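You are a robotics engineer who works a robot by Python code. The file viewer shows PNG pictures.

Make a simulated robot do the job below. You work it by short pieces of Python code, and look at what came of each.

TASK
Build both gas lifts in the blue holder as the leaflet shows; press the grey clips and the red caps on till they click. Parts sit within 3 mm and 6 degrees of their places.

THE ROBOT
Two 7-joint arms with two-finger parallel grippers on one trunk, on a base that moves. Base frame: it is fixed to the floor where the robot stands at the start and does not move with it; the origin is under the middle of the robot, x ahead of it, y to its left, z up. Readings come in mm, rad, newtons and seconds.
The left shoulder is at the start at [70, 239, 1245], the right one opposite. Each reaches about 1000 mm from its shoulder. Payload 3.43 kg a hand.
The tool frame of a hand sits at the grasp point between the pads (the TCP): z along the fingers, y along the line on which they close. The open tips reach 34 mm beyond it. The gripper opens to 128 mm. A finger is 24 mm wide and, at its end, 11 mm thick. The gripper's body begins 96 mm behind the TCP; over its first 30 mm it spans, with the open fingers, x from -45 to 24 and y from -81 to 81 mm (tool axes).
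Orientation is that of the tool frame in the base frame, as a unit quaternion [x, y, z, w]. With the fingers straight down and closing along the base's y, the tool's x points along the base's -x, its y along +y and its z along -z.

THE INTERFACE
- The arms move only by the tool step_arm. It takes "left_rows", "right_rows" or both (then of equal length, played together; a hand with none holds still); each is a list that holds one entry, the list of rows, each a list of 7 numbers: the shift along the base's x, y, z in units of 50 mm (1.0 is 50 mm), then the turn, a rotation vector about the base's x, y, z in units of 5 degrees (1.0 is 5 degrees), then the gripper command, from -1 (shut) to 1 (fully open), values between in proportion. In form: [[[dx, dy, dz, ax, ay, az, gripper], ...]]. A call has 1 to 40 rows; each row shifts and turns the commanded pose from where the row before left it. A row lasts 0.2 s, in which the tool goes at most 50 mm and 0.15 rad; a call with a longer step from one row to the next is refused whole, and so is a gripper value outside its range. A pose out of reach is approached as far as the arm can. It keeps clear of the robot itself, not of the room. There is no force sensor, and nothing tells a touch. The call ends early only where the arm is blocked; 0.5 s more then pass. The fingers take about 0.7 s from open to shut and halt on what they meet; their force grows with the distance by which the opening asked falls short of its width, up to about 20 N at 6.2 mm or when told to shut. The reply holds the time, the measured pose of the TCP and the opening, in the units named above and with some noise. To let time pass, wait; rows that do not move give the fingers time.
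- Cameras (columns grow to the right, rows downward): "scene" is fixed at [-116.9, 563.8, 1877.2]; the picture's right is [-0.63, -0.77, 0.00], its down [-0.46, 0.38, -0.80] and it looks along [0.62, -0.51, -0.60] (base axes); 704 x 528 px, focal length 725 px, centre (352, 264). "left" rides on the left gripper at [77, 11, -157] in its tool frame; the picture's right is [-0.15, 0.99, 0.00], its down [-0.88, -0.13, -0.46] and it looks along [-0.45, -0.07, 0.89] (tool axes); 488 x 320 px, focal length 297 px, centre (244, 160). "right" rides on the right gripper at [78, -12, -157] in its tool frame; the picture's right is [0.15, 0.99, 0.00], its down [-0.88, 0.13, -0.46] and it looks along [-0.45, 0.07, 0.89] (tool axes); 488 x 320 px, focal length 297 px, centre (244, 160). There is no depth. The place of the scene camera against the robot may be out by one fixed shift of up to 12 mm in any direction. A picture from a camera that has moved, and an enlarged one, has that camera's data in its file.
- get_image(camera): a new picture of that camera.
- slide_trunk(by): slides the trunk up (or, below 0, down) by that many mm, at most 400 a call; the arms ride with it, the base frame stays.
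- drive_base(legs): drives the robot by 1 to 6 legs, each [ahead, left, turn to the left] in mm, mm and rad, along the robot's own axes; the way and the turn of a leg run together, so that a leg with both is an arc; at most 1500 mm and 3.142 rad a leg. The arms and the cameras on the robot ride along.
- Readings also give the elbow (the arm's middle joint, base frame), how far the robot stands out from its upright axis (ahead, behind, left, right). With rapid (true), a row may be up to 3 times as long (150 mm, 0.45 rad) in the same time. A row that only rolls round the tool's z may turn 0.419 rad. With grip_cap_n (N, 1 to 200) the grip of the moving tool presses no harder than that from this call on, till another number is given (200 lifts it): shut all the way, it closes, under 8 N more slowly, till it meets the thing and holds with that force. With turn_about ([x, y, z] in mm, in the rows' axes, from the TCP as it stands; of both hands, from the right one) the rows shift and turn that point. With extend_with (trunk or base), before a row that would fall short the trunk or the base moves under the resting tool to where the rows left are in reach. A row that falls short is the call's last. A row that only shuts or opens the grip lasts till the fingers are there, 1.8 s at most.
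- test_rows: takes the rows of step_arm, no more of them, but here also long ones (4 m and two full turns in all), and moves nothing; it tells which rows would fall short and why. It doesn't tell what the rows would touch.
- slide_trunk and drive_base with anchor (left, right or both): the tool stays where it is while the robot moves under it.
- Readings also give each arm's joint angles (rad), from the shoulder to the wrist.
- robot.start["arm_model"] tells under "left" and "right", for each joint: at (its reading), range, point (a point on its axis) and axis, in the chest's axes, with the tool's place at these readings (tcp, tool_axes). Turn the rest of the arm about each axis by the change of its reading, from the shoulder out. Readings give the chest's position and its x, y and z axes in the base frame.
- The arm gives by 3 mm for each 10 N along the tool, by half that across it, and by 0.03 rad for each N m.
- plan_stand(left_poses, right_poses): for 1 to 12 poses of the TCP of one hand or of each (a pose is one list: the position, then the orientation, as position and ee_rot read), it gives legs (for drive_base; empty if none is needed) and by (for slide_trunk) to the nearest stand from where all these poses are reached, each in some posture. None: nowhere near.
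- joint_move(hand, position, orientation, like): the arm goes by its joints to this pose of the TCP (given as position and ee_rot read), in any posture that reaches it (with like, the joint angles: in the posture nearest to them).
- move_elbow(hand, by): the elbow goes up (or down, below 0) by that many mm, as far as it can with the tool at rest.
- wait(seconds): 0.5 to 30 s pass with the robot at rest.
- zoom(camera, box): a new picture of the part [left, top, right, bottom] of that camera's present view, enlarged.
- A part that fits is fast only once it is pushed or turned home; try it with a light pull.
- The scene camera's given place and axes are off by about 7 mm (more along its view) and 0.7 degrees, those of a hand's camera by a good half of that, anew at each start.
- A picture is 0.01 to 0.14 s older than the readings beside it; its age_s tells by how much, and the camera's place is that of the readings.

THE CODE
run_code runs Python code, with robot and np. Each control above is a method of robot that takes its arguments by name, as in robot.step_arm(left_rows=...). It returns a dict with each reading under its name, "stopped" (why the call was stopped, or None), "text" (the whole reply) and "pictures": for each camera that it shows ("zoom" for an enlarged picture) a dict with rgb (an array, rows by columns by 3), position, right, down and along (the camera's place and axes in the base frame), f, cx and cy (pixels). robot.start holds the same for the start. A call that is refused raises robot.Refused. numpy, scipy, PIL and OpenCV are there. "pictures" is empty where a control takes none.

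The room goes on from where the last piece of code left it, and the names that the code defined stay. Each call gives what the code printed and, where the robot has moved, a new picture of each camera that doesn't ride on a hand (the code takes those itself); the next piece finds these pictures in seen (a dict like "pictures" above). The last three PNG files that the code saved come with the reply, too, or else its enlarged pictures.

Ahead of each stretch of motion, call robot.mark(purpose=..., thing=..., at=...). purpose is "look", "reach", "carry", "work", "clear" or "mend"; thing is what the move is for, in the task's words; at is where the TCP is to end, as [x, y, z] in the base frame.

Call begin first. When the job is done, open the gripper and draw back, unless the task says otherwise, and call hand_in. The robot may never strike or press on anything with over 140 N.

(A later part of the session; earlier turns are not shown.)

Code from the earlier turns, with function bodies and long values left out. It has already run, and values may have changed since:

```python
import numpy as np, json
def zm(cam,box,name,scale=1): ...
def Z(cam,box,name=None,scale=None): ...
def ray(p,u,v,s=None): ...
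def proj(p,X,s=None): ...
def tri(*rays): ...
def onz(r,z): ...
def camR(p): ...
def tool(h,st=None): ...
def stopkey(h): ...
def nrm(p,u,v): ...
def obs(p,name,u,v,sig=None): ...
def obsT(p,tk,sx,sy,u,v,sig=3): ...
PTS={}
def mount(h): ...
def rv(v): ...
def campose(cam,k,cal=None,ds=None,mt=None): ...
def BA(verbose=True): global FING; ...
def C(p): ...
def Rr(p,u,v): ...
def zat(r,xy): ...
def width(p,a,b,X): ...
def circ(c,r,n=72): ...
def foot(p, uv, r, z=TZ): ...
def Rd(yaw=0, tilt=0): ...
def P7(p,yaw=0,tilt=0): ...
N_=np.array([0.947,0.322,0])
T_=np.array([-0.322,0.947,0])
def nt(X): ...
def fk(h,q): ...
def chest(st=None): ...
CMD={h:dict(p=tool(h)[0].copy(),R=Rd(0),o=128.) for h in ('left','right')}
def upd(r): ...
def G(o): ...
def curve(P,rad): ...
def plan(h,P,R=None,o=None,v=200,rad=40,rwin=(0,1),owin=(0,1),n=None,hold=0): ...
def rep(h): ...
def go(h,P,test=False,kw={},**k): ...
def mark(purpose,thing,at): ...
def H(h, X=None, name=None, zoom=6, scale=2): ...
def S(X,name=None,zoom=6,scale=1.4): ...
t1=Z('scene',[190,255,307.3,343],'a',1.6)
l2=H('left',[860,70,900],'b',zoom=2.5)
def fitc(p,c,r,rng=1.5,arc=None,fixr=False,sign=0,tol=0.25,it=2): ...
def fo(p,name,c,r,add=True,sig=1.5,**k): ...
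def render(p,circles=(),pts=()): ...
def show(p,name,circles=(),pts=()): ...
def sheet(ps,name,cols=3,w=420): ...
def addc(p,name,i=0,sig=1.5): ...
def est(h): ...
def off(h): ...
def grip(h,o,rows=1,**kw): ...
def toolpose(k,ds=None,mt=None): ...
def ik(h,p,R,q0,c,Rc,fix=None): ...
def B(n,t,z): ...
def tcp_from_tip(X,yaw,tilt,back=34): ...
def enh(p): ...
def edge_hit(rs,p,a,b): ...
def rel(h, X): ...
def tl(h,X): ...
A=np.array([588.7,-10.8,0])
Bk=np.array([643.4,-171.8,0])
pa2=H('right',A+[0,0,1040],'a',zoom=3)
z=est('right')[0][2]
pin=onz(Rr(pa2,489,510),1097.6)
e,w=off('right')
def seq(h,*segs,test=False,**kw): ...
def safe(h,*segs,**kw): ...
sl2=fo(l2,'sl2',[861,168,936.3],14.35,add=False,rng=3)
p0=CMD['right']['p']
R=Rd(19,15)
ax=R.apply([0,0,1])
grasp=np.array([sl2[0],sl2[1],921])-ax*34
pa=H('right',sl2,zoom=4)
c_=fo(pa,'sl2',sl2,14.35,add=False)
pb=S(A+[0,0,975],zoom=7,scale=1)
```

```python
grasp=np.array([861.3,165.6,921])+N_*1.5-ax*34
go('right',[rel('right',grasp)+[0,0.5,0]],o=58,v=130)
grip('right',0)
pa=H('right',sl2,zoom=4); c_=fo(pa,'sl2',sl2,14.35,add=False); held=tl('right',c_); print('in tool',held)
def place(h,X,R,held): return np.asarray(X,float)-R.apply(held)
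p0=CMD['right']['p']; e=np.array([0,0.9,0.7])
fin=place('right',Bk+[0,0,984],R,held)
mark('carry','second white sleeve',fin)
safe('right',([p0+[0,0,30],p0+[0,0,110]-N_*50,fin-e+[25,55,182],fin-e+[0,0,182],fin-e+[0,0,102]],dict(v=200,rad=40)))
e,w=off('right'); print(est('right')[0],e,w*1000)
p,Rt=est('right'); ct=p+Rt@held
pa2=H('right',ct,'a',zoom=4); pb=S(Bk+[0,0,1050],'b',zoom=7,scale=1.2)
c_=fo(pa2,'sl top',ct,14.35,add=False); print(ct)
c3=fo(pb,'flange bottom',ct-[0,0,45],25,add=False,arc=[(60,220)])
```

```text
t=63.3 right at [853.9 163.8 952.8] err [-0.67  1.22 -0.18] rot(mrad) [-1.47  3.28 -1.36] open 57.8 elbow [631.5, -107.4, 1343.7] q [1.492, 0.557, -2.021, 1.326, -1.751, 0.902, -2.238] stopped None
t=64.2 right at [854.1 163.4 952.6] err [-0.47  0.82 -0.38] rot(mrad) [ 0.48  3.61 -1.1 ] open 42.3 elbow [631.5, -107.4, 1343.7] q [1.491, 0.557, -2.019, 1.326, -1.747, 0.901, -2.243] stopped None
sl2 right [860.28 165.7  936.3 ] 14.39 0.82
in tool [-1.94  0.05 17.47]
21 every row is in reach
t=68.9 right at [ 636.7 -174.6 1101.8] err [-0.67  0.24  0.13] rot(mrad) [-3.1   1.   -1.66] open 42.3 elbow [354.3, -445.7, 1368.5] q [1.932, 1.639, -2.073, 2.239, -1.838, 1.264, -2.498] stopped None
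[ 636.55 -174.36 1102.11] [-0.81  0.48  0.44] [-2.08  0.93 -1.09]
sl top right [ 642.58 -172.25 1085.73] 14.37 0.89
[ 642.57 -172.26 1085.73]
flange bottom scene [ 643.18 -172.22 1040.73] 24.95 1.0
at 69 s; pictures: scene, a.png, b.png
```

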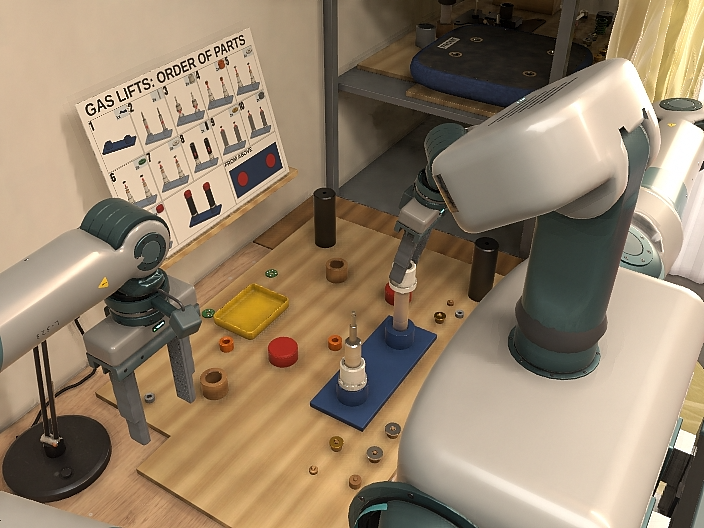

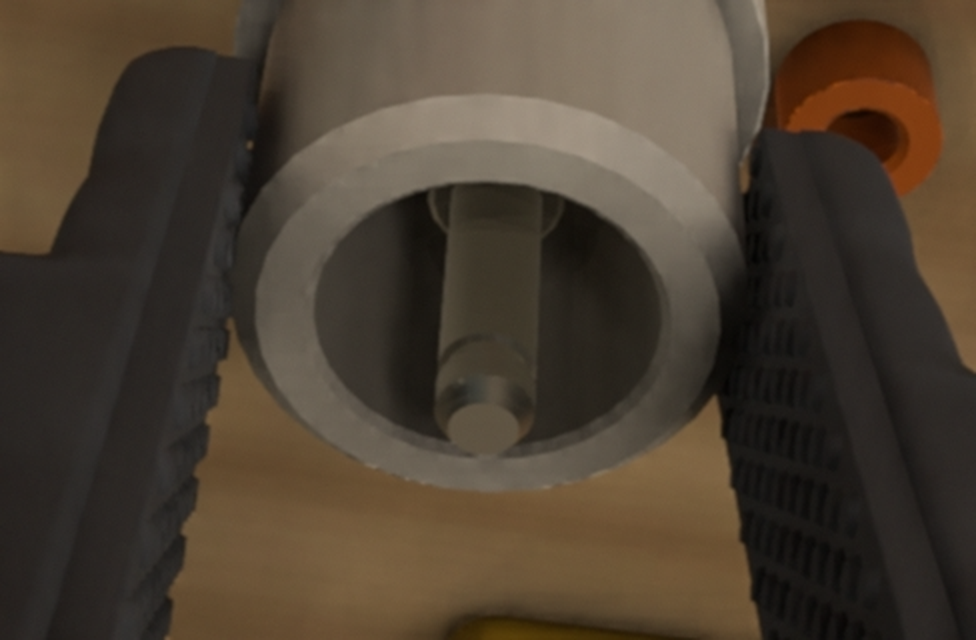

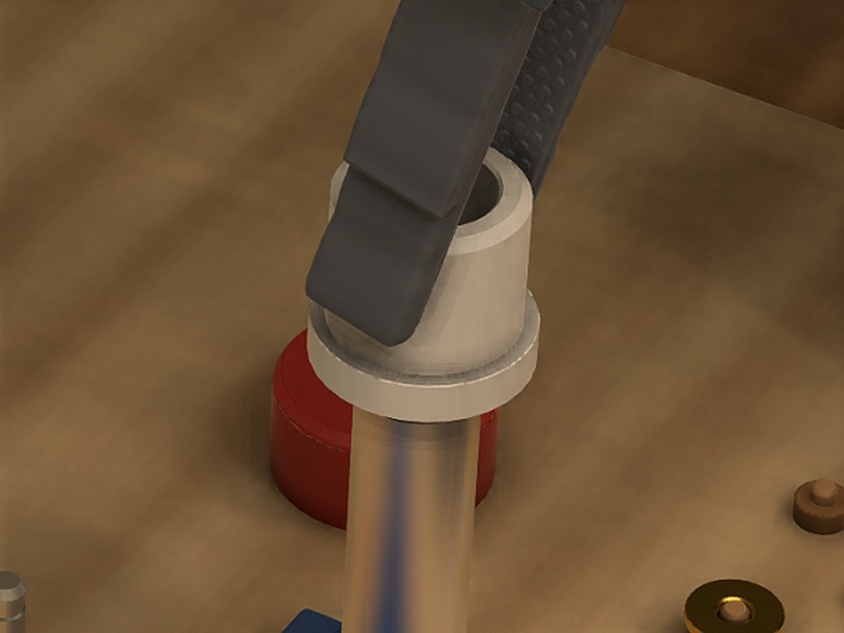

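```python
pin=onz(Rr(pa2,484,429),1097.6); d=pin-c_; print('pin',pin,d); d[2]=0
d=0.6*d+0.4*(Bk-[*c3[:2],0])
p0=CMD['right']['p']
go('right',[p0+d+[0,0,-5],p0+d+[0,0,-102.3]],v=80,rad=4)
e,w=off('right'); print(est('right')[0],e,w*1000)
pb=S(Bk+[0,0,975],'b',zoom=7,scale=1)
c3=fo(pb,'flange bottom',Bk+[0,0,939],25,add=False,arc=[(60,220)])
```

```text
pin [ 643.48 -171.63 1097.6 ] [ 0.9   0.62 11.87]
t=71.3 right at [ 637.  -173.4  999.6] err [-0.99  0.89  0.23] rot(mrad) [-2.77 -0.95 -1.7 ] open 42.3 elbow [382.0, -433.8, 1368.4] q [1.721, 1.552, -2.199, 2.161, -2.051, 0.977, -2.381] stopped None
[ 636.75 -173.34  999.74] [-1.24  0.96  0.37] [-2.72 -1.8  -0.53]
flange bottom scene [ 644.47 -171.74  939.  ] 24.99 1.0
at 71 s; pictures: scene, b.png
```

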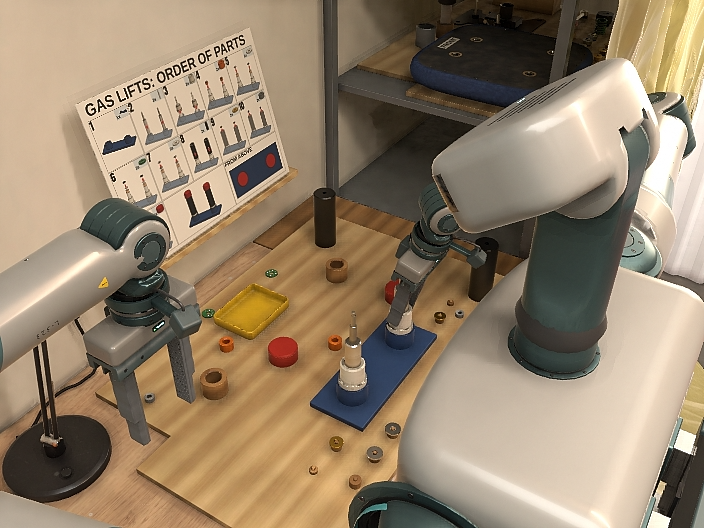

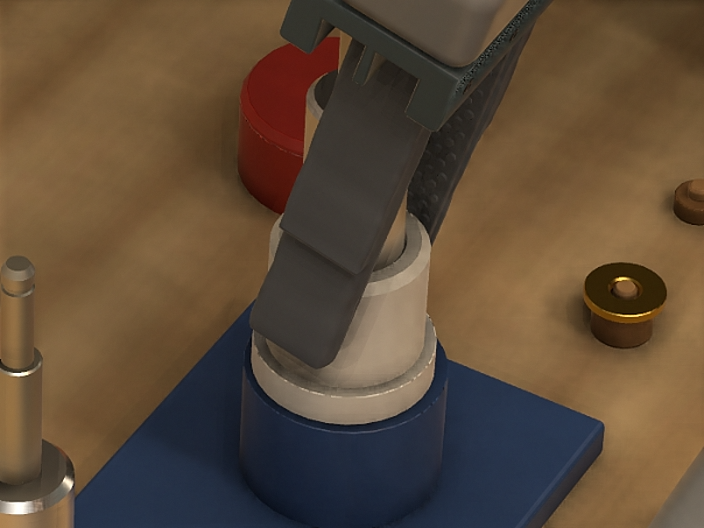

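```python
p0=CMD['right']['p']
mark('clear','second white sleeve',p0+[0,0,55]+N_*70)
go('right',[p0],o=64,n=2)
o2=PTS['or2'].copy(); print(o2)
mark('reach','orange buffer',[o2[0],o2[1],931])
safe('right',([p0+[0,0,65],p0+[0,0,70]+N_*75+T_*20,[o2[0],o2[1],1060],[o2[0],o2[1],968]],dict(R=Rd(5),o=50,rad=35,rwin=(0.1,0.7),owin=(0.5,1),v=170)))
pa=H('right',o2,zoom=5); c_=fo(pa,'or2',o2,13.4,add=False); c2=fo(pa,'or2 bottom',[o2[0],o2[1],891],13.4,add=False,arc=[(125,245)]); print(est('right')[0])
pb=S(Bk+[0,0,975],zoom=7,scale=1); fo(pb,'slB flange',Bk+[0,0,939],25,add=False,arc=[(60,220)])
sheet([pa,pb],'a',w=600)
```

```text
t=72.0 right at [ 636.8 -173.   999.2] err [-1.19  1.29 -0.17] rot(mrad) [-0.82 -0.63 -1.44] open 64.1 elbow [382.3, -435.4, 1371.4] q [1.719, 1.55, -2.201, 2.157, -2.049, 0.972, -2.382] stopped None
[717.08 -71.75 908.98]
12 every row is in reach
t=74.9 right at [716.7 -71.6 969.7] err [-0.38  0.15  1.7 ] rot(mrad) [1.91 2.09 0.76] open 49.9 elbow [534.1, -315.0, 1364.5] q [1.553, 1.096, -2.039, 1.789, -1.696, 1.096, -2.171] stopped None
or2 right [717.31 -71.59 908.98] 13.51 0.97
or2 bottom right [717.55 -71.61 891.  ] 13.57 1.0
[716.7  -71.68 969.65]
slB flange scene [ 644.06 -171.77  939.  ] 25.0 1.0
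at 75 s; pictures: scene, a.png
```

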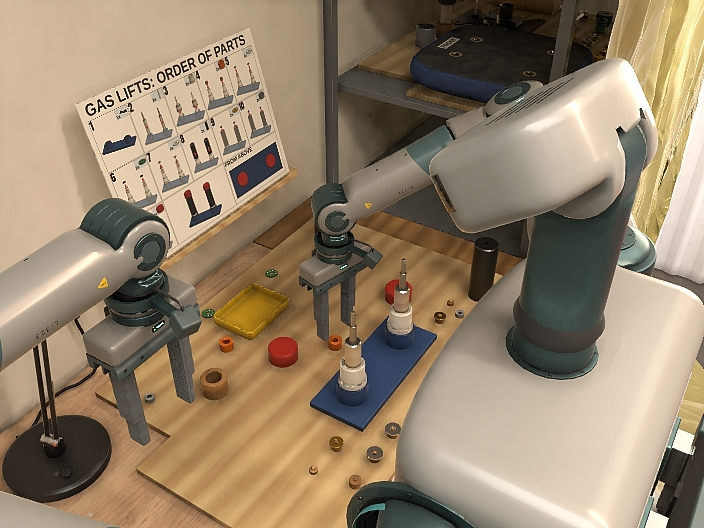

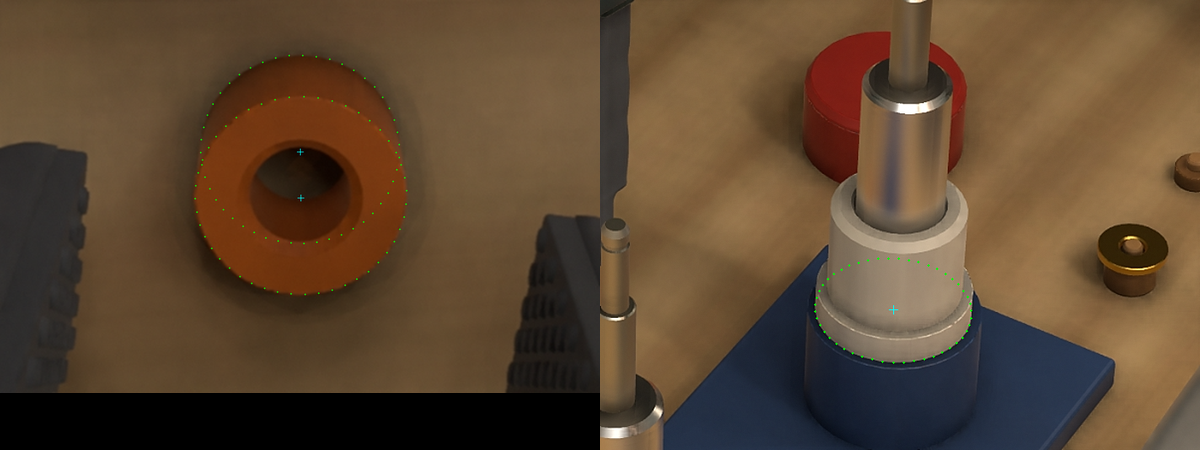

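```python
TZ=891.2
PINZ=1097.6; BODYZ=1032.
def pick(h,X,ztip,o_pre,ax_shift=0,v=110,bias=np.zeros(3)):
    R=CMD[h]['R']; ax=R.apply([0,0,1]); g=np.array([X[0],X[1],ztip])-ax*34+R.apply([ax_shift,0,0])
    rows,new=plan(h,[rel(h,g)+bias],o=o_pre,v=v); CMD[h]=new
    upd(robot.step_arm(**{h+'_rows':[rows]})); print('before grip',est(h)[0]-g)
    grip(h,0)
def heldc(h,X,r,zoom=5,**k):
    p=H(h,X,zoom=zoom); c=fo(p,'held',X,r,add=False,**k); t=tl(h,c); print('in tool',t); return t,p
def over(h,post,held,r,zoom=4,arc=None,rng=1.5):
    # held ring against the post, in one hand picture and in the scene picture
    p,Rt=est(h); ct=p+Rt@held; yaw=np.degrees(np.arctan2(*(Rt@[1,0,0])[1::-1]))
    pa=H(h,0.5*(ct+post+[0,0,BODYZ+20]),zoom=zoom); pb=S(post+[0,0,1085],zoom=8,scale=1.2)
    c=fo(pa,'ring',ct,r,add=False,arc=arc,rng=rng)
    b=fo(pa,'body',post+[0,0,BODYZ],14,add=False,arc=[(yaw-70,yaw+70)],fixr=True)
    b2=fo(pb,'body',post+[0,0,BODYZ],14,add=False,arc=[(60,220)],fixr=True)
    pa['circ'].append((post+[0,0,PINZ],2.7)); pb['circ']+=[(post+[0,0,PINZ],2.7),(c,r)]
    print('ring-body',(c-b)[:2],'ring z',ct[2])
    sheet([pa,pb],'a',w=620); return c,b,pa,pb
pick('right',c_,897,40)
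held,_=heldc('right',o2,13.45)
p0=CMD['right']['p']; e=np.array([-0.3,0.7,0.5]); R=Rd(12)
pre=place('right',A+[0,0,PINZ+6+18],R,held)-e
mark('carry','orange buffer',pre-[0,0,71])
safe('right',([p0+[0,0,170],pre+[25,-12,28],pre+[0,0,22],pre],dict(R=R,v=200,rad=45,rwin=(0.5,0.9))))
c,b,pa,pb=over('right',A,held,13.45)
```

```text
before grip [-1.74  0.83 -1.37]
t=77.2 right at [715.1 -70.7 929.6] err [-2.59  0.96  0.25] rot(mrad) [-0.09  2.    0.76] open 26.1 elbow [544.3, -305.9, 1348.6] q [1.491, 1.059, -2.068, 1.737, -1.724, 1.018, -2.164] stopped None
held right [716.54 -70.43 908.98] 13.49 0.87
in tool [-0.94  0.11 20.63]
13 every row is in reach
t=80.3 right at [ 588.1  -11.3 1141.6] err [-0.01  0.5  -0.13] rot(mrad) [-1.99 -0.21 -1.15] open 26.1 elbow [512.0, -339.2, 1428.3] q [1.855, 1.166, -1.934, 2.318, -1.564, 1.422, -1.887] stopped None
ring right [ 588.63  -10.84 1120.9 ] 13.5 0.82
body right [ 588.43  -10.18 1032.  ] 14.0 0.91
body scene [ 588.25  -10.3  1032.  ] 14.0 0.96
ring-body [ 0.19 -0.66] ring z 1120.8960600559749
at 80 s; pictures: scene, a.png
```

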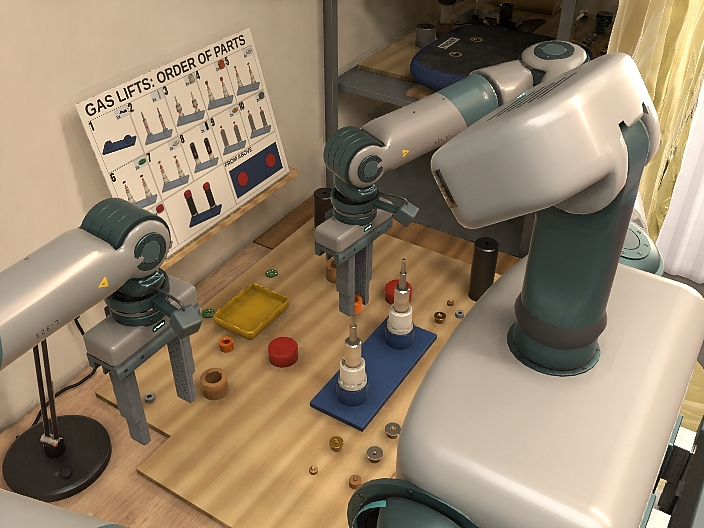

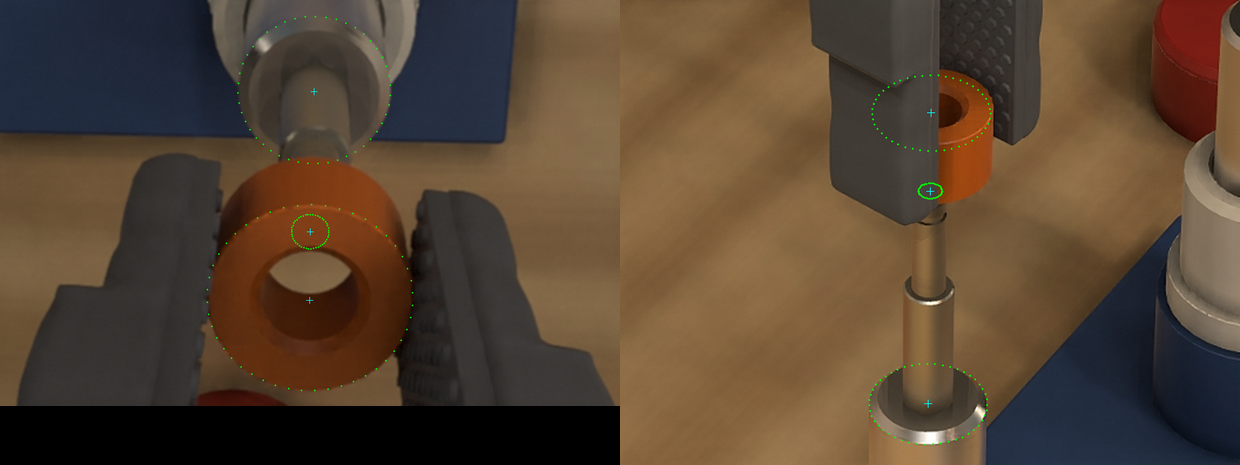

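```python
BODYZ=1031.5
def lower(h,d,dz,v=70):
    p0=CMD[h]['p']; d=np.array([d[0],d[1],0.])
    go(h,[p0+d+[0,0,-2.5],p0+d+[0,0,-dz]],v=v,rad=2)
    e,w=off(h); print('est',est(h)[0],'err',e)
lower('right',[0.2,0.5],70.5)
pb=S(A+[0,0,1050],'b',zoom=9,scale=1)
```

```text
t=82.6 right at [ 588.2  -11.  1071. ] err [-0.11  0.3  -0.23] rot(mrad) [-1.99 -0.21 -1.15] open 26.1 elbow [522.1, -328.5, 1402.5] q [1.724, 1.141, -2.005, 2.292, -1.728, 1.309, -1.861] stopped None
est [ 587.92  -10.39 1071.55] err [-0.39  0.92  0.32]
at 83 s; pictures: scene, b.png
```

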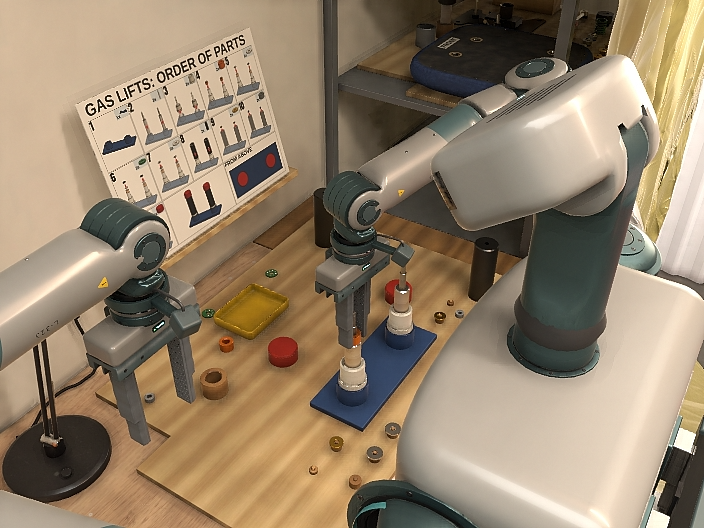

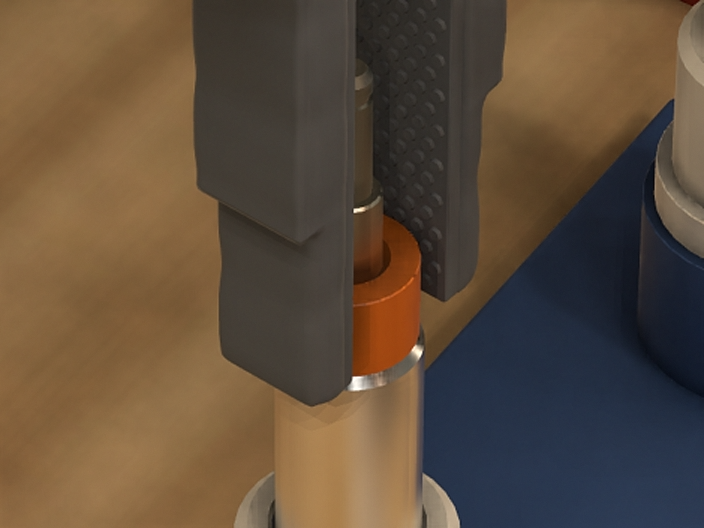

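```python
o1=PTS['or1'].copy(); print(nt(o1),[nt(onz(Rr(t1,*uv),913)) for uv in [(232,598),(400,680),(556,750)]])
p0=CMD['right']['p']
mark('clear','orange buffer',p0+[0,0,20]+N_*70)
go('right',[p0],o=50,n=2)
R=Rd(19,10); ax=R.apply([0,0,1]); g=np.array([o1[0],o1[1],897])-ax*34
mark('reach','second orange buffer',g)
safe('right',([p0+[0,0,25],p0+[0,0,25]+N_*110,g-ax*100,g-ax*38],dict(R=R,o=44,rad=40,rwin=(0.3,0.9),owin=(0.5,1))))
pa=H('right',o1,zoom=3); c_=fo(pa,'or1',o1,13.45,add=False); print(est('right')[0])
pb=S(A+[0,0,1060],zoom=9,scale=1); fo(pb,'orA',A+[0,0,1051],13.45,add=False)
sheet([pa,pb],'a',w=600)
```

```text
[ 830. -183.  909.] [array([ 892., -221.,  913.]), array([ 847., -219.,  913.]), array([ 806., -220.,  913.])]
t=83.3 right at [ 588.4  -11.3 1070.7] err [ 0.09  0.   -0.53] rot(mrad) [ 0.    0.   -1.15] open 50.0 elbow [519.9, -327.9, 1403.0] q [1.723, 1.143, -2.005, 2.29, -1.726, 1.307, -1.864] stopped None
13 every row is in reach
t=86.6 right at [832.4  91.1 968.6] err [-0.29  0.88  0.69] rot(mrad) [ 2.76  4.5  -2.61] open 44.2 elbow [612.2, -175.9, 1345.5] q [1.499, 0.723, -1.953, 1.447, -1.709, 1.009, -2.34] stopped None
or1 right [843.92  94.03 908.97] 13.49 0.88
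[831.91  90.44 968.66]
orA scene [ 588.51  -10.54 1051.  ] 13.5 0.84
at 87 s; pictures: scene, a.png
```

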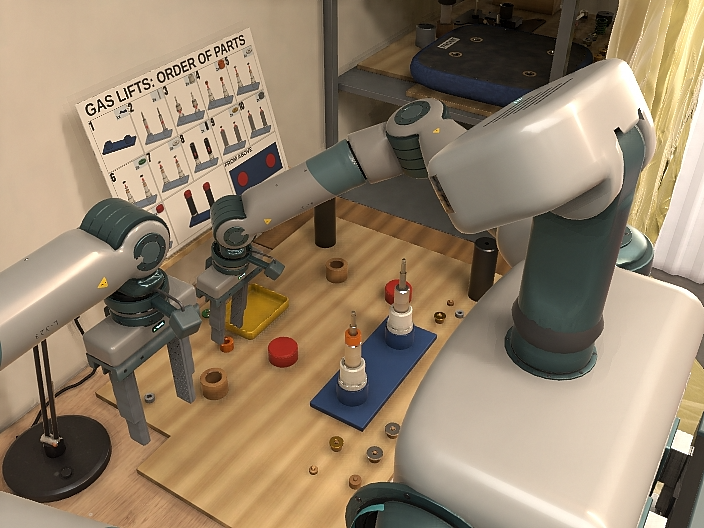

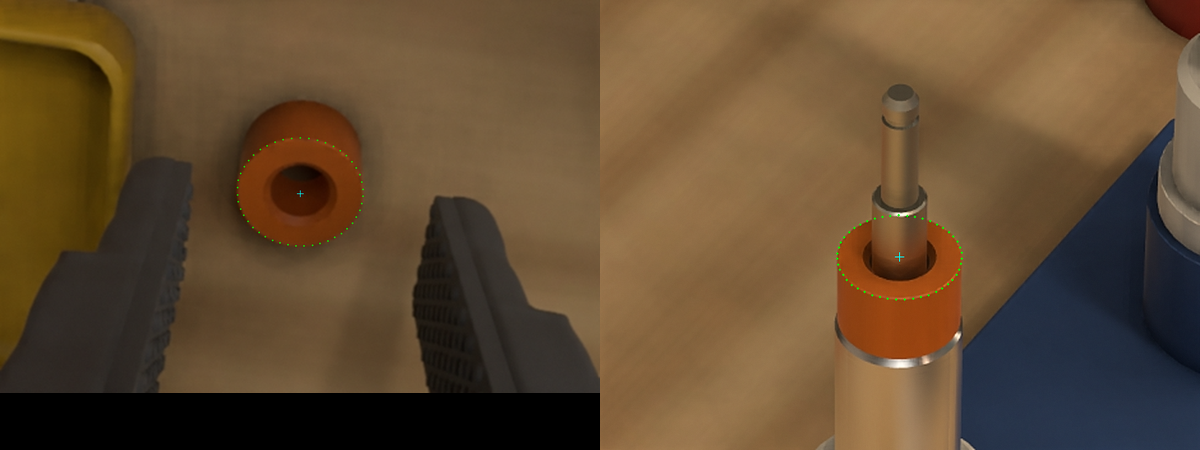

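```python
def pick(h,X,ztip,o_pre,ax_shift=0,v=110,bias=np.zeros(3),close=True):
    R=CMD[h]['R']; ax=R.apply([0,0,1]); g=np.array([X[0],X[1],ztip])-ax*34+R.apply([ax_shift,0,0])
    rows,new=plan(h,[rel(h,g)+bias],o=o_pre,v=v,owin=(0,0.3)); CMD[h]=new
    upd(robot.step_arm(**{h+'_rows':[rows]})); print('before grip',est(h)[0]-g)
    if close: grip(h,0)
pick('right',c_,898,36)
held,_=heldc('right',o1,13.45)
p0=CMD['right']['p']; e=np.array([-0.3,0.6,0.2]); R=Rd(12,10)
pre=place('right',Bk+[0,0,PINZ+6+18],R,held)-e
mark('carry','second orange buffer',pre-[0,0,71])
safe('right',([p0+[0,0,45],p0+[0,0,130]-N_*55,pre+[30,25,28],pre+[0,0,22],pre],dict(R=R,v=200,rad=45,rwin=(0.4,0.9))))
c,b,pa,pb=over('right',Bk,held,13.45,zoom=3.5)
```

```text
before grip [-0.24 -0.59 -1.14]
t=89.0 right at [838.3  92.2 930.1] err [-0.81  0.31 -0.63] rot(mrad) [-2.32 -2.4  -1.25] open 25.2 elbow [611.5, -166.0, 1321.5] q [1.435, 0.686, -1.955, 1.368, -1.726, 0.962, -2.361] stopped None
held right [843.76  93.57 908.97] 13.44 0.66
in tool [-2.01  0.07 21.96]
17 every row is in reach
t=92.8 right at [ 637.5 -173.1 1144.1] err [-0.55  0.57  1.42] rot(mrad) [-2.67  1.12  3.47] open 25.2 elbow [371.8, -436.0, 1382.5] q [1.861, 1.583, -1.873, 2.208, -1.702, 1.436, -2.391] stopped None
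ring right [ 643.19 -171.76 1122.75] 13.42 0.66
body right [ 643.61 -171.75 1031.5 ] 14.0 1.0
body scene [ 643.49 -171.58 1031.5 ] 14.0 0.91
ring-body [-0.42 -0.  ] ring z 1122.7514656043297
at 93 s; pictures: scene, a.png
```

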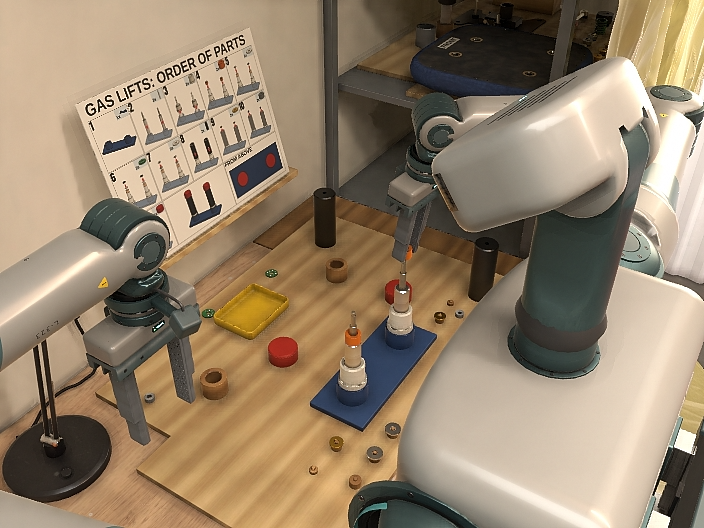

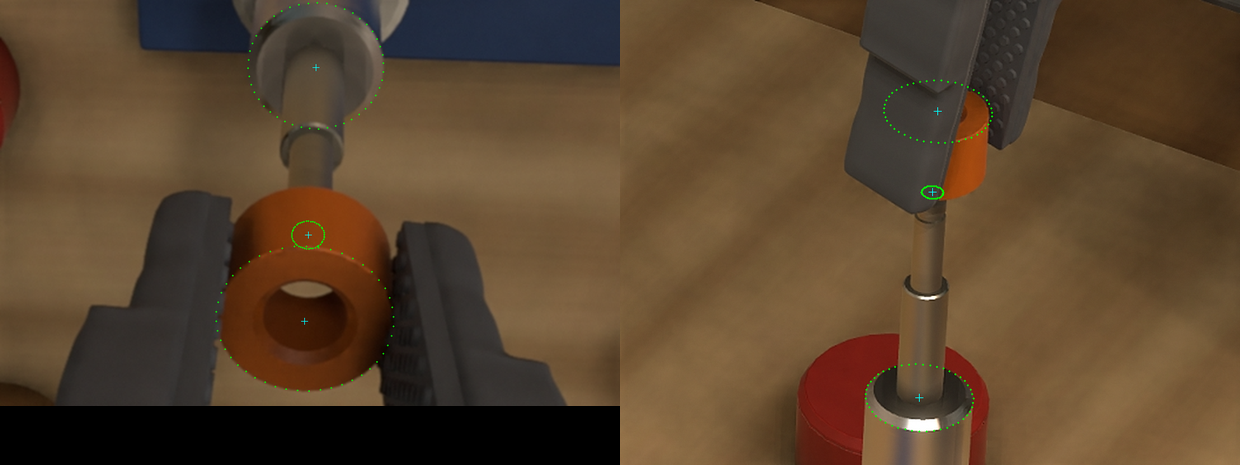

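```python
lower('right',[0.3,0.0],71.3)
assert off('right')[0][2]<4
p0=CMD['right']['p']
mark('clear','second orange buffer',p0-N_*60)
go('right',[p0],o=50,n=2)
w_=PTS['wB1'].copy()
mark('reach','steel washer',[w_[0],w_[1],933])
safe('right',([p0-N_*70+[0,0,3],[w_[0],w_[1],1030],[w_[0],w_[1],962]],dict(R=Rd(12),o=46,rad=40,rwin=(0.3,0.85),v=170)))
pa=H('right',w_,zoom=5); c_=fo(pa,'wB1',w_-[0,0,0.7],13.45,add=False); print(est('right')[0])
pb=S(Bk+[0,0,1060],zoom=9,scale=1); fo(pb,'orB',Bk+[0,0,1051],13.45,add=False)
pc=S(PTS['wA1'],zoom=14,scale=1); cw=fo(pc,'wA1',PTS['wA1']-[0,0,0.7],13.3,add=False,arc=[(230,410)],rng=1); print(PTS['wA1'])
sheet([pa,pb,pc],'a',w=480)
```

```text
t=95.0 right at [ 638.9 -171.7 1072.5] err [0.55 1.97 1.12] rot(mrad) [-2.67  1.12  3.47] open 25.2 elbow [380.3, -432.9, 1377.3] q [1.717, 1.562, -1.951, 2.185, -1.834, 1.255, -2.354] stopped None
est [ 638.32 -171.84 1072.1 ] err [-0.03  1.83  0.72]
t=96.0 right at [ 636.9 -171.7 1073.1] err [-1.45  1.97  1.72] rot(mrad) [-0.72  3.33  1.68] open 50.0 elbow [380.3, -432.9, 1377.3] q [1.716, 1.562, -1.951, 2.185, -1.834, 1.253, -2.354] stopped None
8 every row is in reach
t=98.3 right at [ 558.3 -232.4  961.8] err [-0.43  0.3  -0.2 ] rot(mrad) [ 4.4  -3.56  3.04] open 45.7 elbow [350.2, -446.5, 1364.9] q [1.557, 1.628, -2.129, 2.128, -1.901, 1.087, -2.442] stopped None
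wB1 right [ 559.47 -232.    905.4 ] 13.46 0.92
[ 558.22 -232.07  961.7 ]
orB scene [ 643.95 -171.31 1051.  ] 13.48 0.84
wA1 scene [485.12 -14.59 905.39] 13.33 1.0
[485.   -14.62 906.09]
at 98 s; pictures: scene, a.png
```

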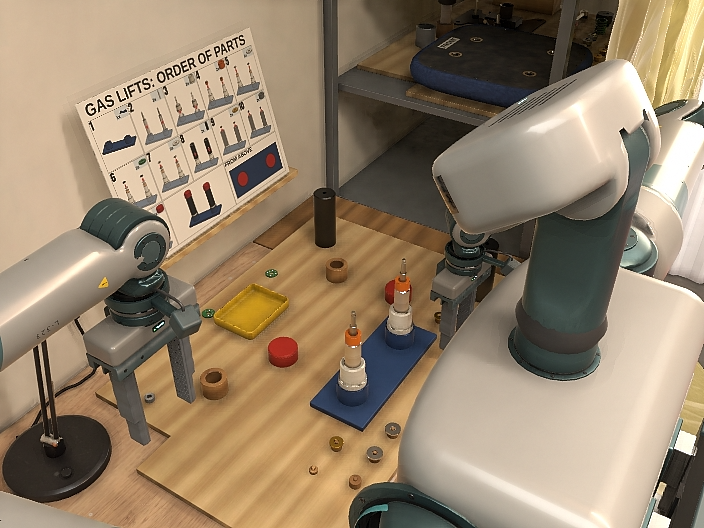

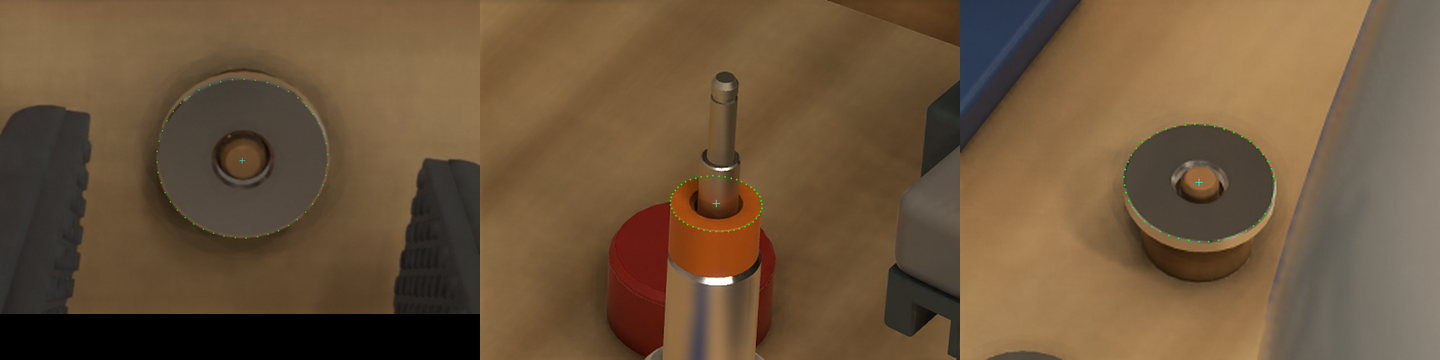

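```python
WZ=905.4
pick('right',c_-[0.3,0.2,0],899.8,36)
held,ph=heldc('right',[c_[0],c_[1],WZ],13.4)
p0=CMD['right']['p']; e=np.array([-0.4,0.8,0.7]); R=Rd(12)
pre=place('right',Bk+[0,0,PINZ+6+3],R,held)-e
mark('carry','steel washer',pre-[0,0,35])
safe('right',([p0+[0,0,170],pre+[-30,-20,24],pre+[0,0,20],pre],dict(R=R,v=190,rad=45)))
c,b,pa,pb=over('right',Bk,held,13.4)
```

```text
before grip [-0.29 -1.38  1.62]
t=99.9 right at [ 559.2 -233.7  934.7] err [-0.48 -0.87  0.6 ] rot(mrad) [5.76 2.62 1.05] open 25.8 elbow [364.6, -438.0, 1363.4] q [1.504, 1.585, -2.164, 2.08, -1.93, 1.002, -2.419] stopped None
held right [ 559.26 -233.18  905.4 ] 13.54 0.68
in tool [-0.58  0.19 29.3 ]
12 every row is in reach
t=102.9 right at [ 643.1 -171.9 1136.5] err [-0.17  1.    1.3 ] rot(mrad) [-0.42  3.98  3.04] open 25.8 elbow [407.0, -421.5, 1389.0] q [1.644, 1.489, -1.682, 2.077, -1.585, 1.532, -2.433] stopped None
ring right [ 642.86 -172.12 1106.66] 13.92 0.71
body right [ 643.56 -171.21 1031.5 ] 14.0 0.62
body scene [ 643.5  -171.59 1031.5 ] 14.0 0.89
ring-body [-0.7  -0.91] ring z 1106.6560001238327
at 103 s; pictures: scene, a.png
```

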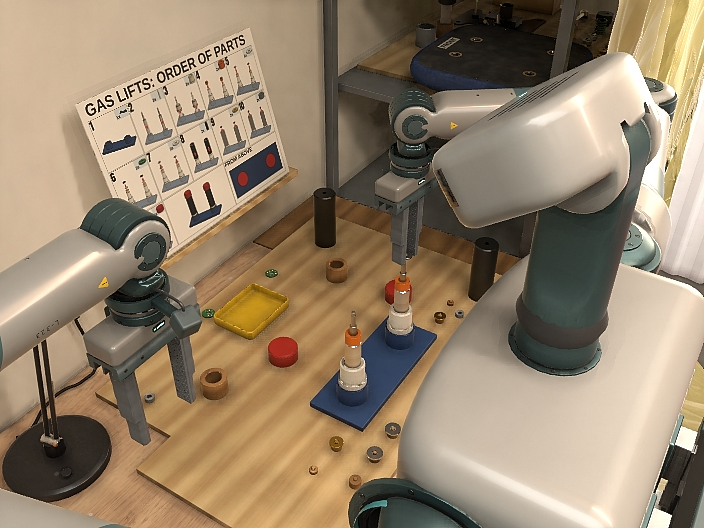

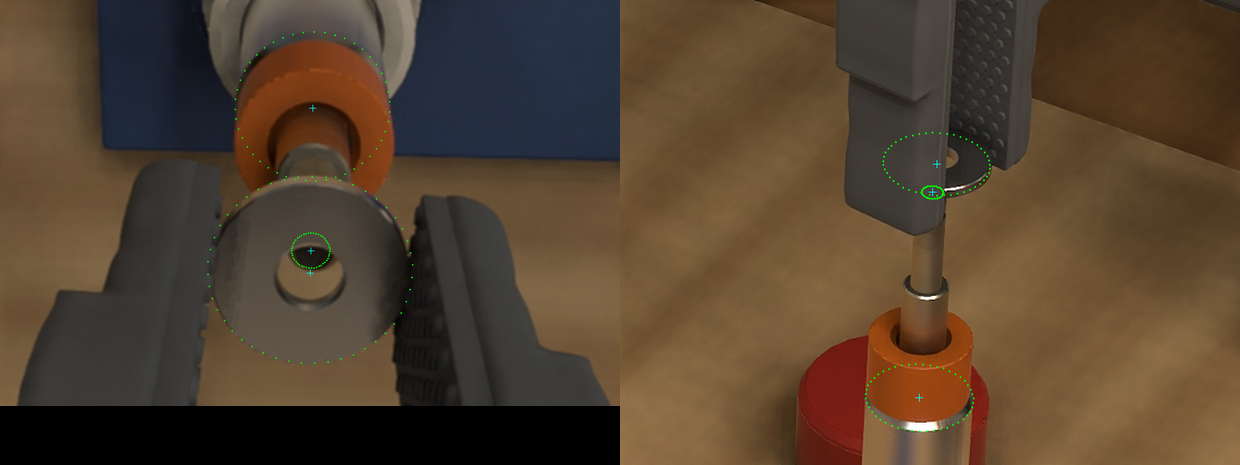

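```python
def close_look(h,post,held,r,rh=4.5,zoom=8):
    p,Rt=est(h); ct=p+Rt@held; yaw=np.degrees(np.arctan2(*(Rt@[1,0,0])[1::-1]))
    pa=H(h,ct,zoom=zoom)
    c=fo(pa,'far rim',ct,r,add=False,arc=[(yaw+100,yaw+260)],rng=1.2,fixr=True)
    pa['circ']+=[(c,rh),(post+[0,0,PINZ],2.7),(post+[0,0,PINZ-2.3],4)]
    show(pa,'a',pa['circ'],[c]); return c,pa
c,pa=close_look('right',Bk,held,13.4)
```

```text
far rim right [ 643.47 -171.95 1106.66] 13.4 0.93
at 103 s; pictures: a.png
```

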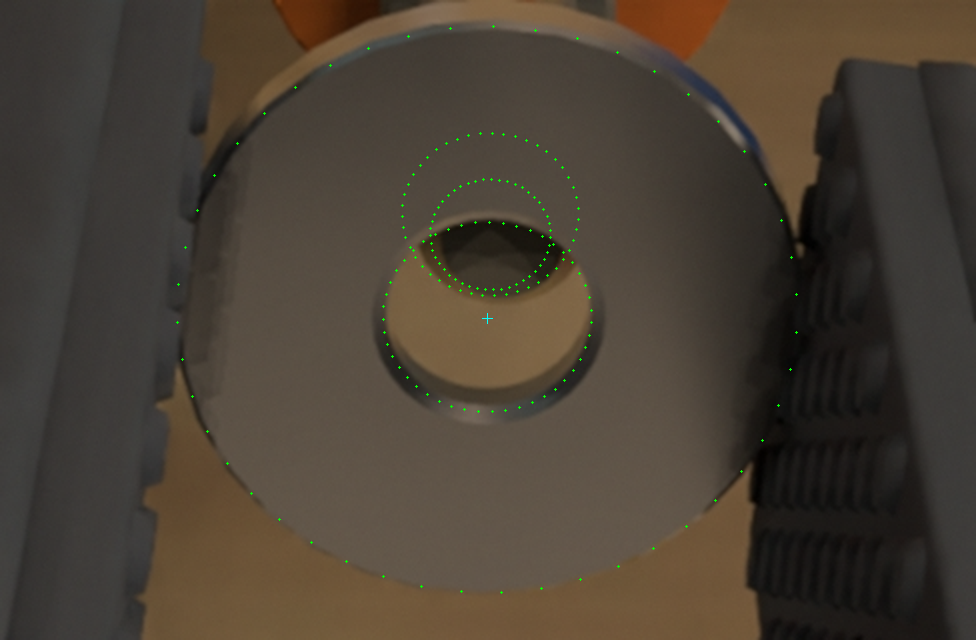

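```python
lower('right',[0.1,0.4],36,v=50)
p,Rt=est('right'); pa=H('right',p+Rt@held,zoom=6); fo(pa,'washer',p+Rt@held,13.4,add=False,arc=[(-68,92)],fixr=True); print(p+Rt@held)
pb=S(Bk+[0,0,1070],zoom=10,scale=1); sheet([pa,pb],'a',w=560)
```

```text
t=104.8 right at [ 643.  -172.6 1099.9] err [-0.37 -0.1   0.7 ] rot(mrad) [-0.42  3.98  3.04] open 25.8 elbow [411.6, -417.6, 1380.0] q [1.574, 1.482, -1.714, 2.068, -1.639, 1.449, -2.429] stopped None
est [ 642.84 -172.45 1099.74] err [-0.53  0.06  0.55]
washer right [ 643.24 -172.19 1070.44] 13.4 0.72
[ 643.27 -172.17 1070.44]
at 105 s; pictures: scene, a.png
```

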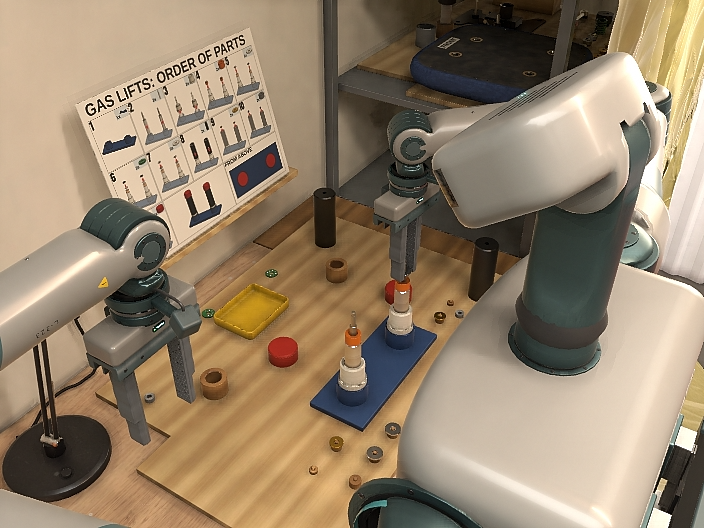

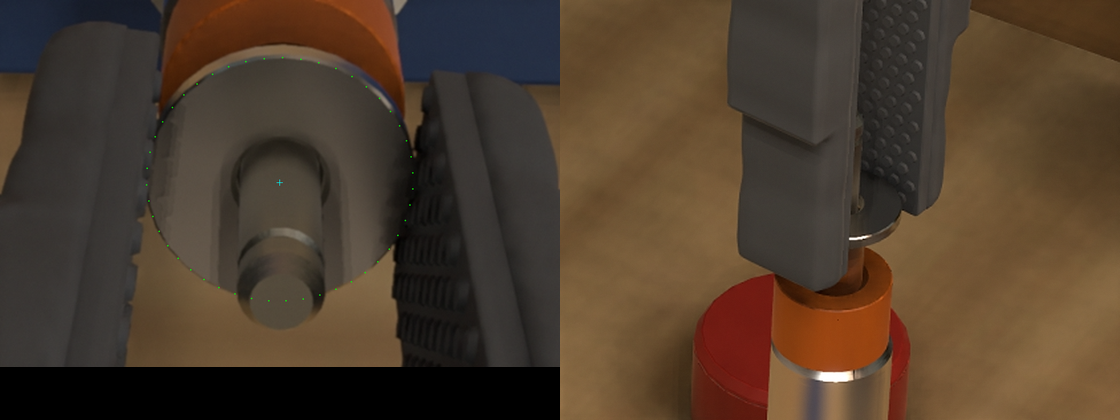

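```python
p0=CMD['right']['p']
mark('clear','steel washer',p0-N_*60)
go('right',[p0],o=48,n=2)
w_=PTS['wA1'].copy()
mark('reach','second steel washer',[w_[0],w_[1],933])
safe('right',([p0-N_*75+[0,0,2],B(458,-270,1005),[w_[0],w_[1],990],[w_[0],w_[1],960]],dict(R=Rd(19),o=46,rad=40,rwin=(0.2,0.7),v=180)))
pa=H('right',w_,zoom=5); c_=fo(pa,'wA1',[w_[0],w_[1],WZ],13.4,add=False,arc=[(-70,110)],fixr=True); print(est('right')[0])
pb=S(Bk+[0,0,1070],zoom=10,scale=1); fo(pb,'wB',Bk+[0,0,1070.4],13.35,add=False,arc=[(230,410)],fixr=True)
sheet([pa,pb],'a',w=560)
```

```text
t=105.5 right at [ 643.1 -172.9 1100.3] err [-0.27 -0.4   1.1 ] rot(mrad) [-0.63  5.97  3.04] open 47.7 elbow [411.6, -417.6, 1380.0] q [1.574, 1.482, -1.712, 2.066, -1.635, 1.449, -2.431] stopped None
13 every row is in reach
t=108.7 right at [485.1 -14.  959.8] err [ 0.1   0.62 -0.2 ] rot(mrad) [ 0.   0.  -2.3] open 47.0 elbow [516.6, -329.2, 1318.9] q [1.319, 1.129, -1.997, 2.454, -2.169, 1.264, -1.695] stopped None
wA1 right [485.1  -13.67 905.4 ] 13.4 1.0
[484.85 -13.92 960.75]
wB scene [ 642.22 -170.73 1070.4 ] 13.35 0.38
at 109 s; pictures: scene, a.png
```

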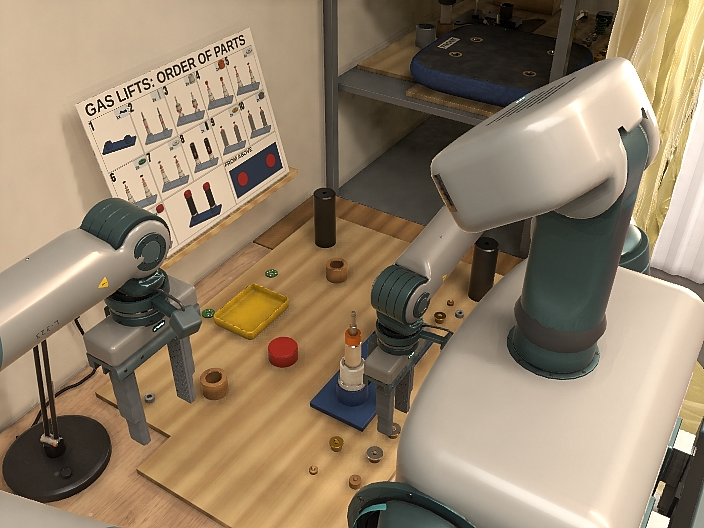

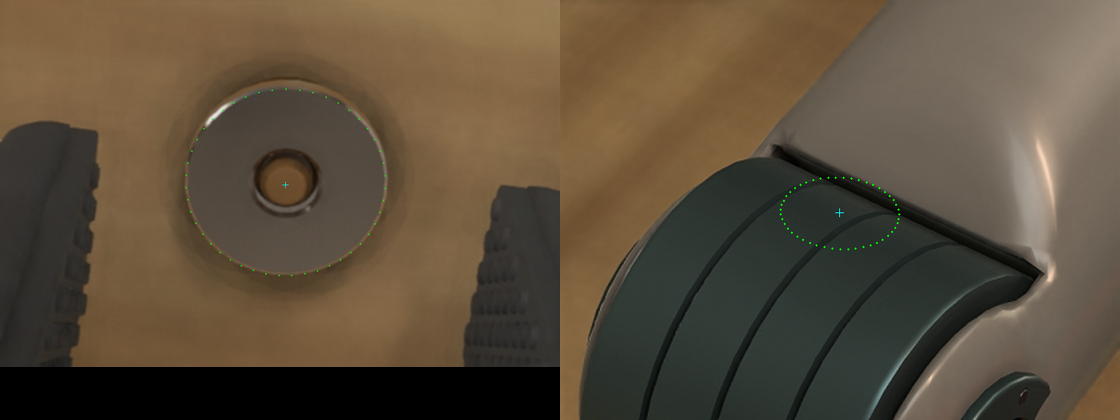

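```python
pick('right',c_-[0,0.3,0],899.8,36)
held,ph=heldc('right',[c_[0],c_[1],WZ],13.4,arc=[(-65,105)],fixr=True)
p0=CMD['right']['p']; e=np.array([-0.3,0.7,0.5]); R=Rd(19)
pre=place('right',A+[0,0,PINZ+5+3],R,held)-e
mark('carry','second steel washer',pre-[0,0,35])
safe('right',([p0+[0,0,70],B(492,-182,1085),pre+[0,0,24]-N_*42,pre+[0,0,20],pre],dict(R=R,v=180,rad=35)))
print(est('right')[0]+est('right')[1]@held)
c,pa=close_look('right',A,held,13.4)
pb=S(Bk+[0,0,1070],zoom=10,scale=1); fo(pb,'wB',Bk+[0,0,1070.4],13.35,add=False,arc=[(230,410)],fixr=True); sheet([pb],'b',w=500)
```

```text
before grip [-1.08  0.09  1.36]
t=110.2 right at [484.6 -13.7 934. ] err [-0.64  0.97  0.95] rot(mrad) [ 1.64  2.3  -2.3 ] open 26.0 elbow [519.3, -323.7, 1306.5] q [1.262, 1.108, -2.007, 2.405, -2.224, 1.225, -1.693] stopped None
held right [484.64 -13.08 905.4 ] 13.4 0.98
in tool [-0.18  0.18 28.79]
12 every row is in reach
t=113.1 right at [ 588.6  -11.2 1135.2] err [-0.28  0.53  1.31] rot(mrad) [-2.3   1.64 -2.3 ] open 26.0 elbow [513.9, -340.8, 1406.1] q [1.721, 1.176, -1.785, 2.309, -1.581, 1.477, -2.012] stopped None
[ 588.67  -11.3  1106.79]
far rim right [ 588.54  -11.31 1106.79] 13.4 0.94
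wB scene [ 644.14 -172.96 1070.4 ] 13.35 0.87
at 113 s; pictures: scene, a.png, b.png
```

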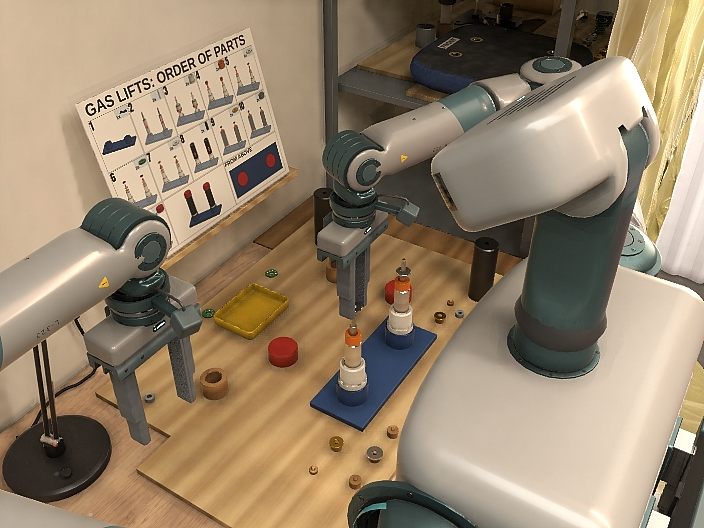

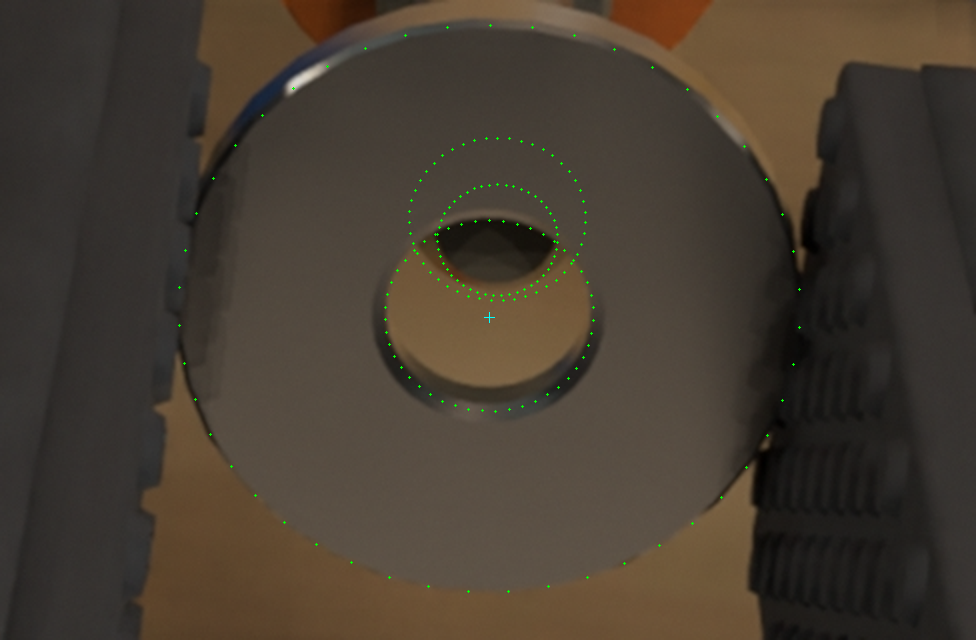

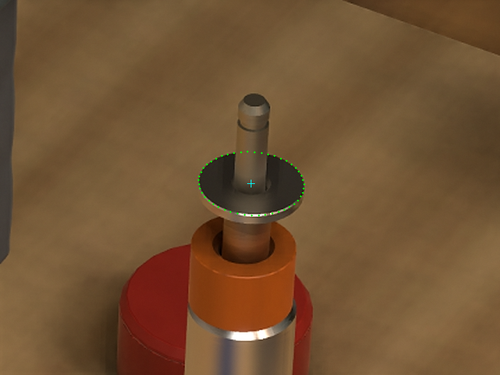

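```python
lower('right',[-0.3,0.1],35.3,v=50)
p,Rt=est('right'); pa=H('right',p+Rt@held,zoom=6); fo(pa,'washer',p+Rt@held,13.4,add=False,arc=[(-61,99)],fixr=True); print(p+Rt@held); sheet([pa],'a',w=560)
c,Rc=chest()
def tcp_from_corner(X,R): return np.asarray(X,float)-R.apply([11.8,0,34])
for nm,X,yaws,tilt in [('g2',B(898,-416,891),[10,15,19],23),('A',B(554,-200,1110),[45,55,65],23),('A lo',B(554,-200,1072),[55,65],23),('g1',B(926,-240,891),[19],32),('B',B(554,-370,1120),[19,30],32),('B lo',B(554,-370,1072),[19,30],32)]:
    for yaw in yaws:
        R=Rd(yaw,tilt); q,er,pts=ik('right',tcp_from_corner(X,R),R.as_matrix(),np.array([1.5,1.0,-1.8,1.8,-1.6,1.3,-2.2]),c,Rc); print(nm,yaw,tilt,q,round(er,1),nt(pts[3]))
```

```text
t=114.6 right at [ 587.6  -10.9 1098.8] err [-0.98  0.73  0.21] rot(mrad) [-2.3   1.64 -1.97] open 26.0 elbow [515.1, -336.5, 1391.5] q [1.644, 1.171, -1.812, 2.304, -1.669, 1.424, -2.002] stopped None
est [ 587.95  -10.72 1098.82] err [-0.64  0.91  0.23]
washer right [ 587.97  -10.62 1070.03] 13.4 0.76
[ 588.04  -10.59 1070.03]
g2 10 23 [ 1.27  0.78 -1.76  0.82 -1.56  0.75 -2.88] 0.0 [ 497. -382. 1282.]
g2 15 23 [ 1.25  0.79 -1.69  0.82 -1.57  0.76 -2.99] 3.5 [ 491. -386. 1277.]
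g2 19 23 [ 1.27  0.81 -1.75  0.89 -1.57  0.72 -2.99] 14.5 [ 486. -394. 1285.]
A 45 23 [ 1.62  1.41 -1.7   2.49 -1.88  1.19 -2.46] 0.0 [ 284. -524. 1384.]
A 55 23 [ 1.62  1.44 -1.7   2.45 -1.79  1.15 -2.71] 0.0 [ 275. -526. 1384.]
A 65 23 [ 1.65  1.44 -1.73  2.41 -1.7   1.11 -2.96] 0.0 [ 272. -527. 1386.]
A lo 55 23 [ 1.67  1.42 -1.9   2.44 -1.91  1.05 -2.68] 0.0 [ 281. -525. 1383.]
A lo 65 23 [ 1.62  1.43 -1.83  2.39 -1.8   1.03 -2.94] 0.0 [ 276. -526. 1380.]
g1 19 32 [ 1.35  0.69 -1.93  1.17 -2.01  0.6  -2.3 ] 0.0 [ 523. -354. 1295.]
B 19 32 [ 1.67  1.79 -1.75  2.38 -1.99  1.07 -2.46] 0.0 [ 124. -532. 1372.]
B 30 32 [ 1.62  1.81 -1.71  2.31 -1.83  0.99 -2.77] 0.0 [ 114. -530. 1376.]
B lo 19 32 [ 1.59  1.77 -1.85  2.35 -2.14  0.95 -2.38] 0.0 [ 132. -533. 1374.]
B lo 30 32 [ 1.68  1.8  -1.91  2.29 -1.96  0.89 -2.73] 0.0 [ 119. -531. 1366.]
at 115 s; pictures: scene, a.png
```

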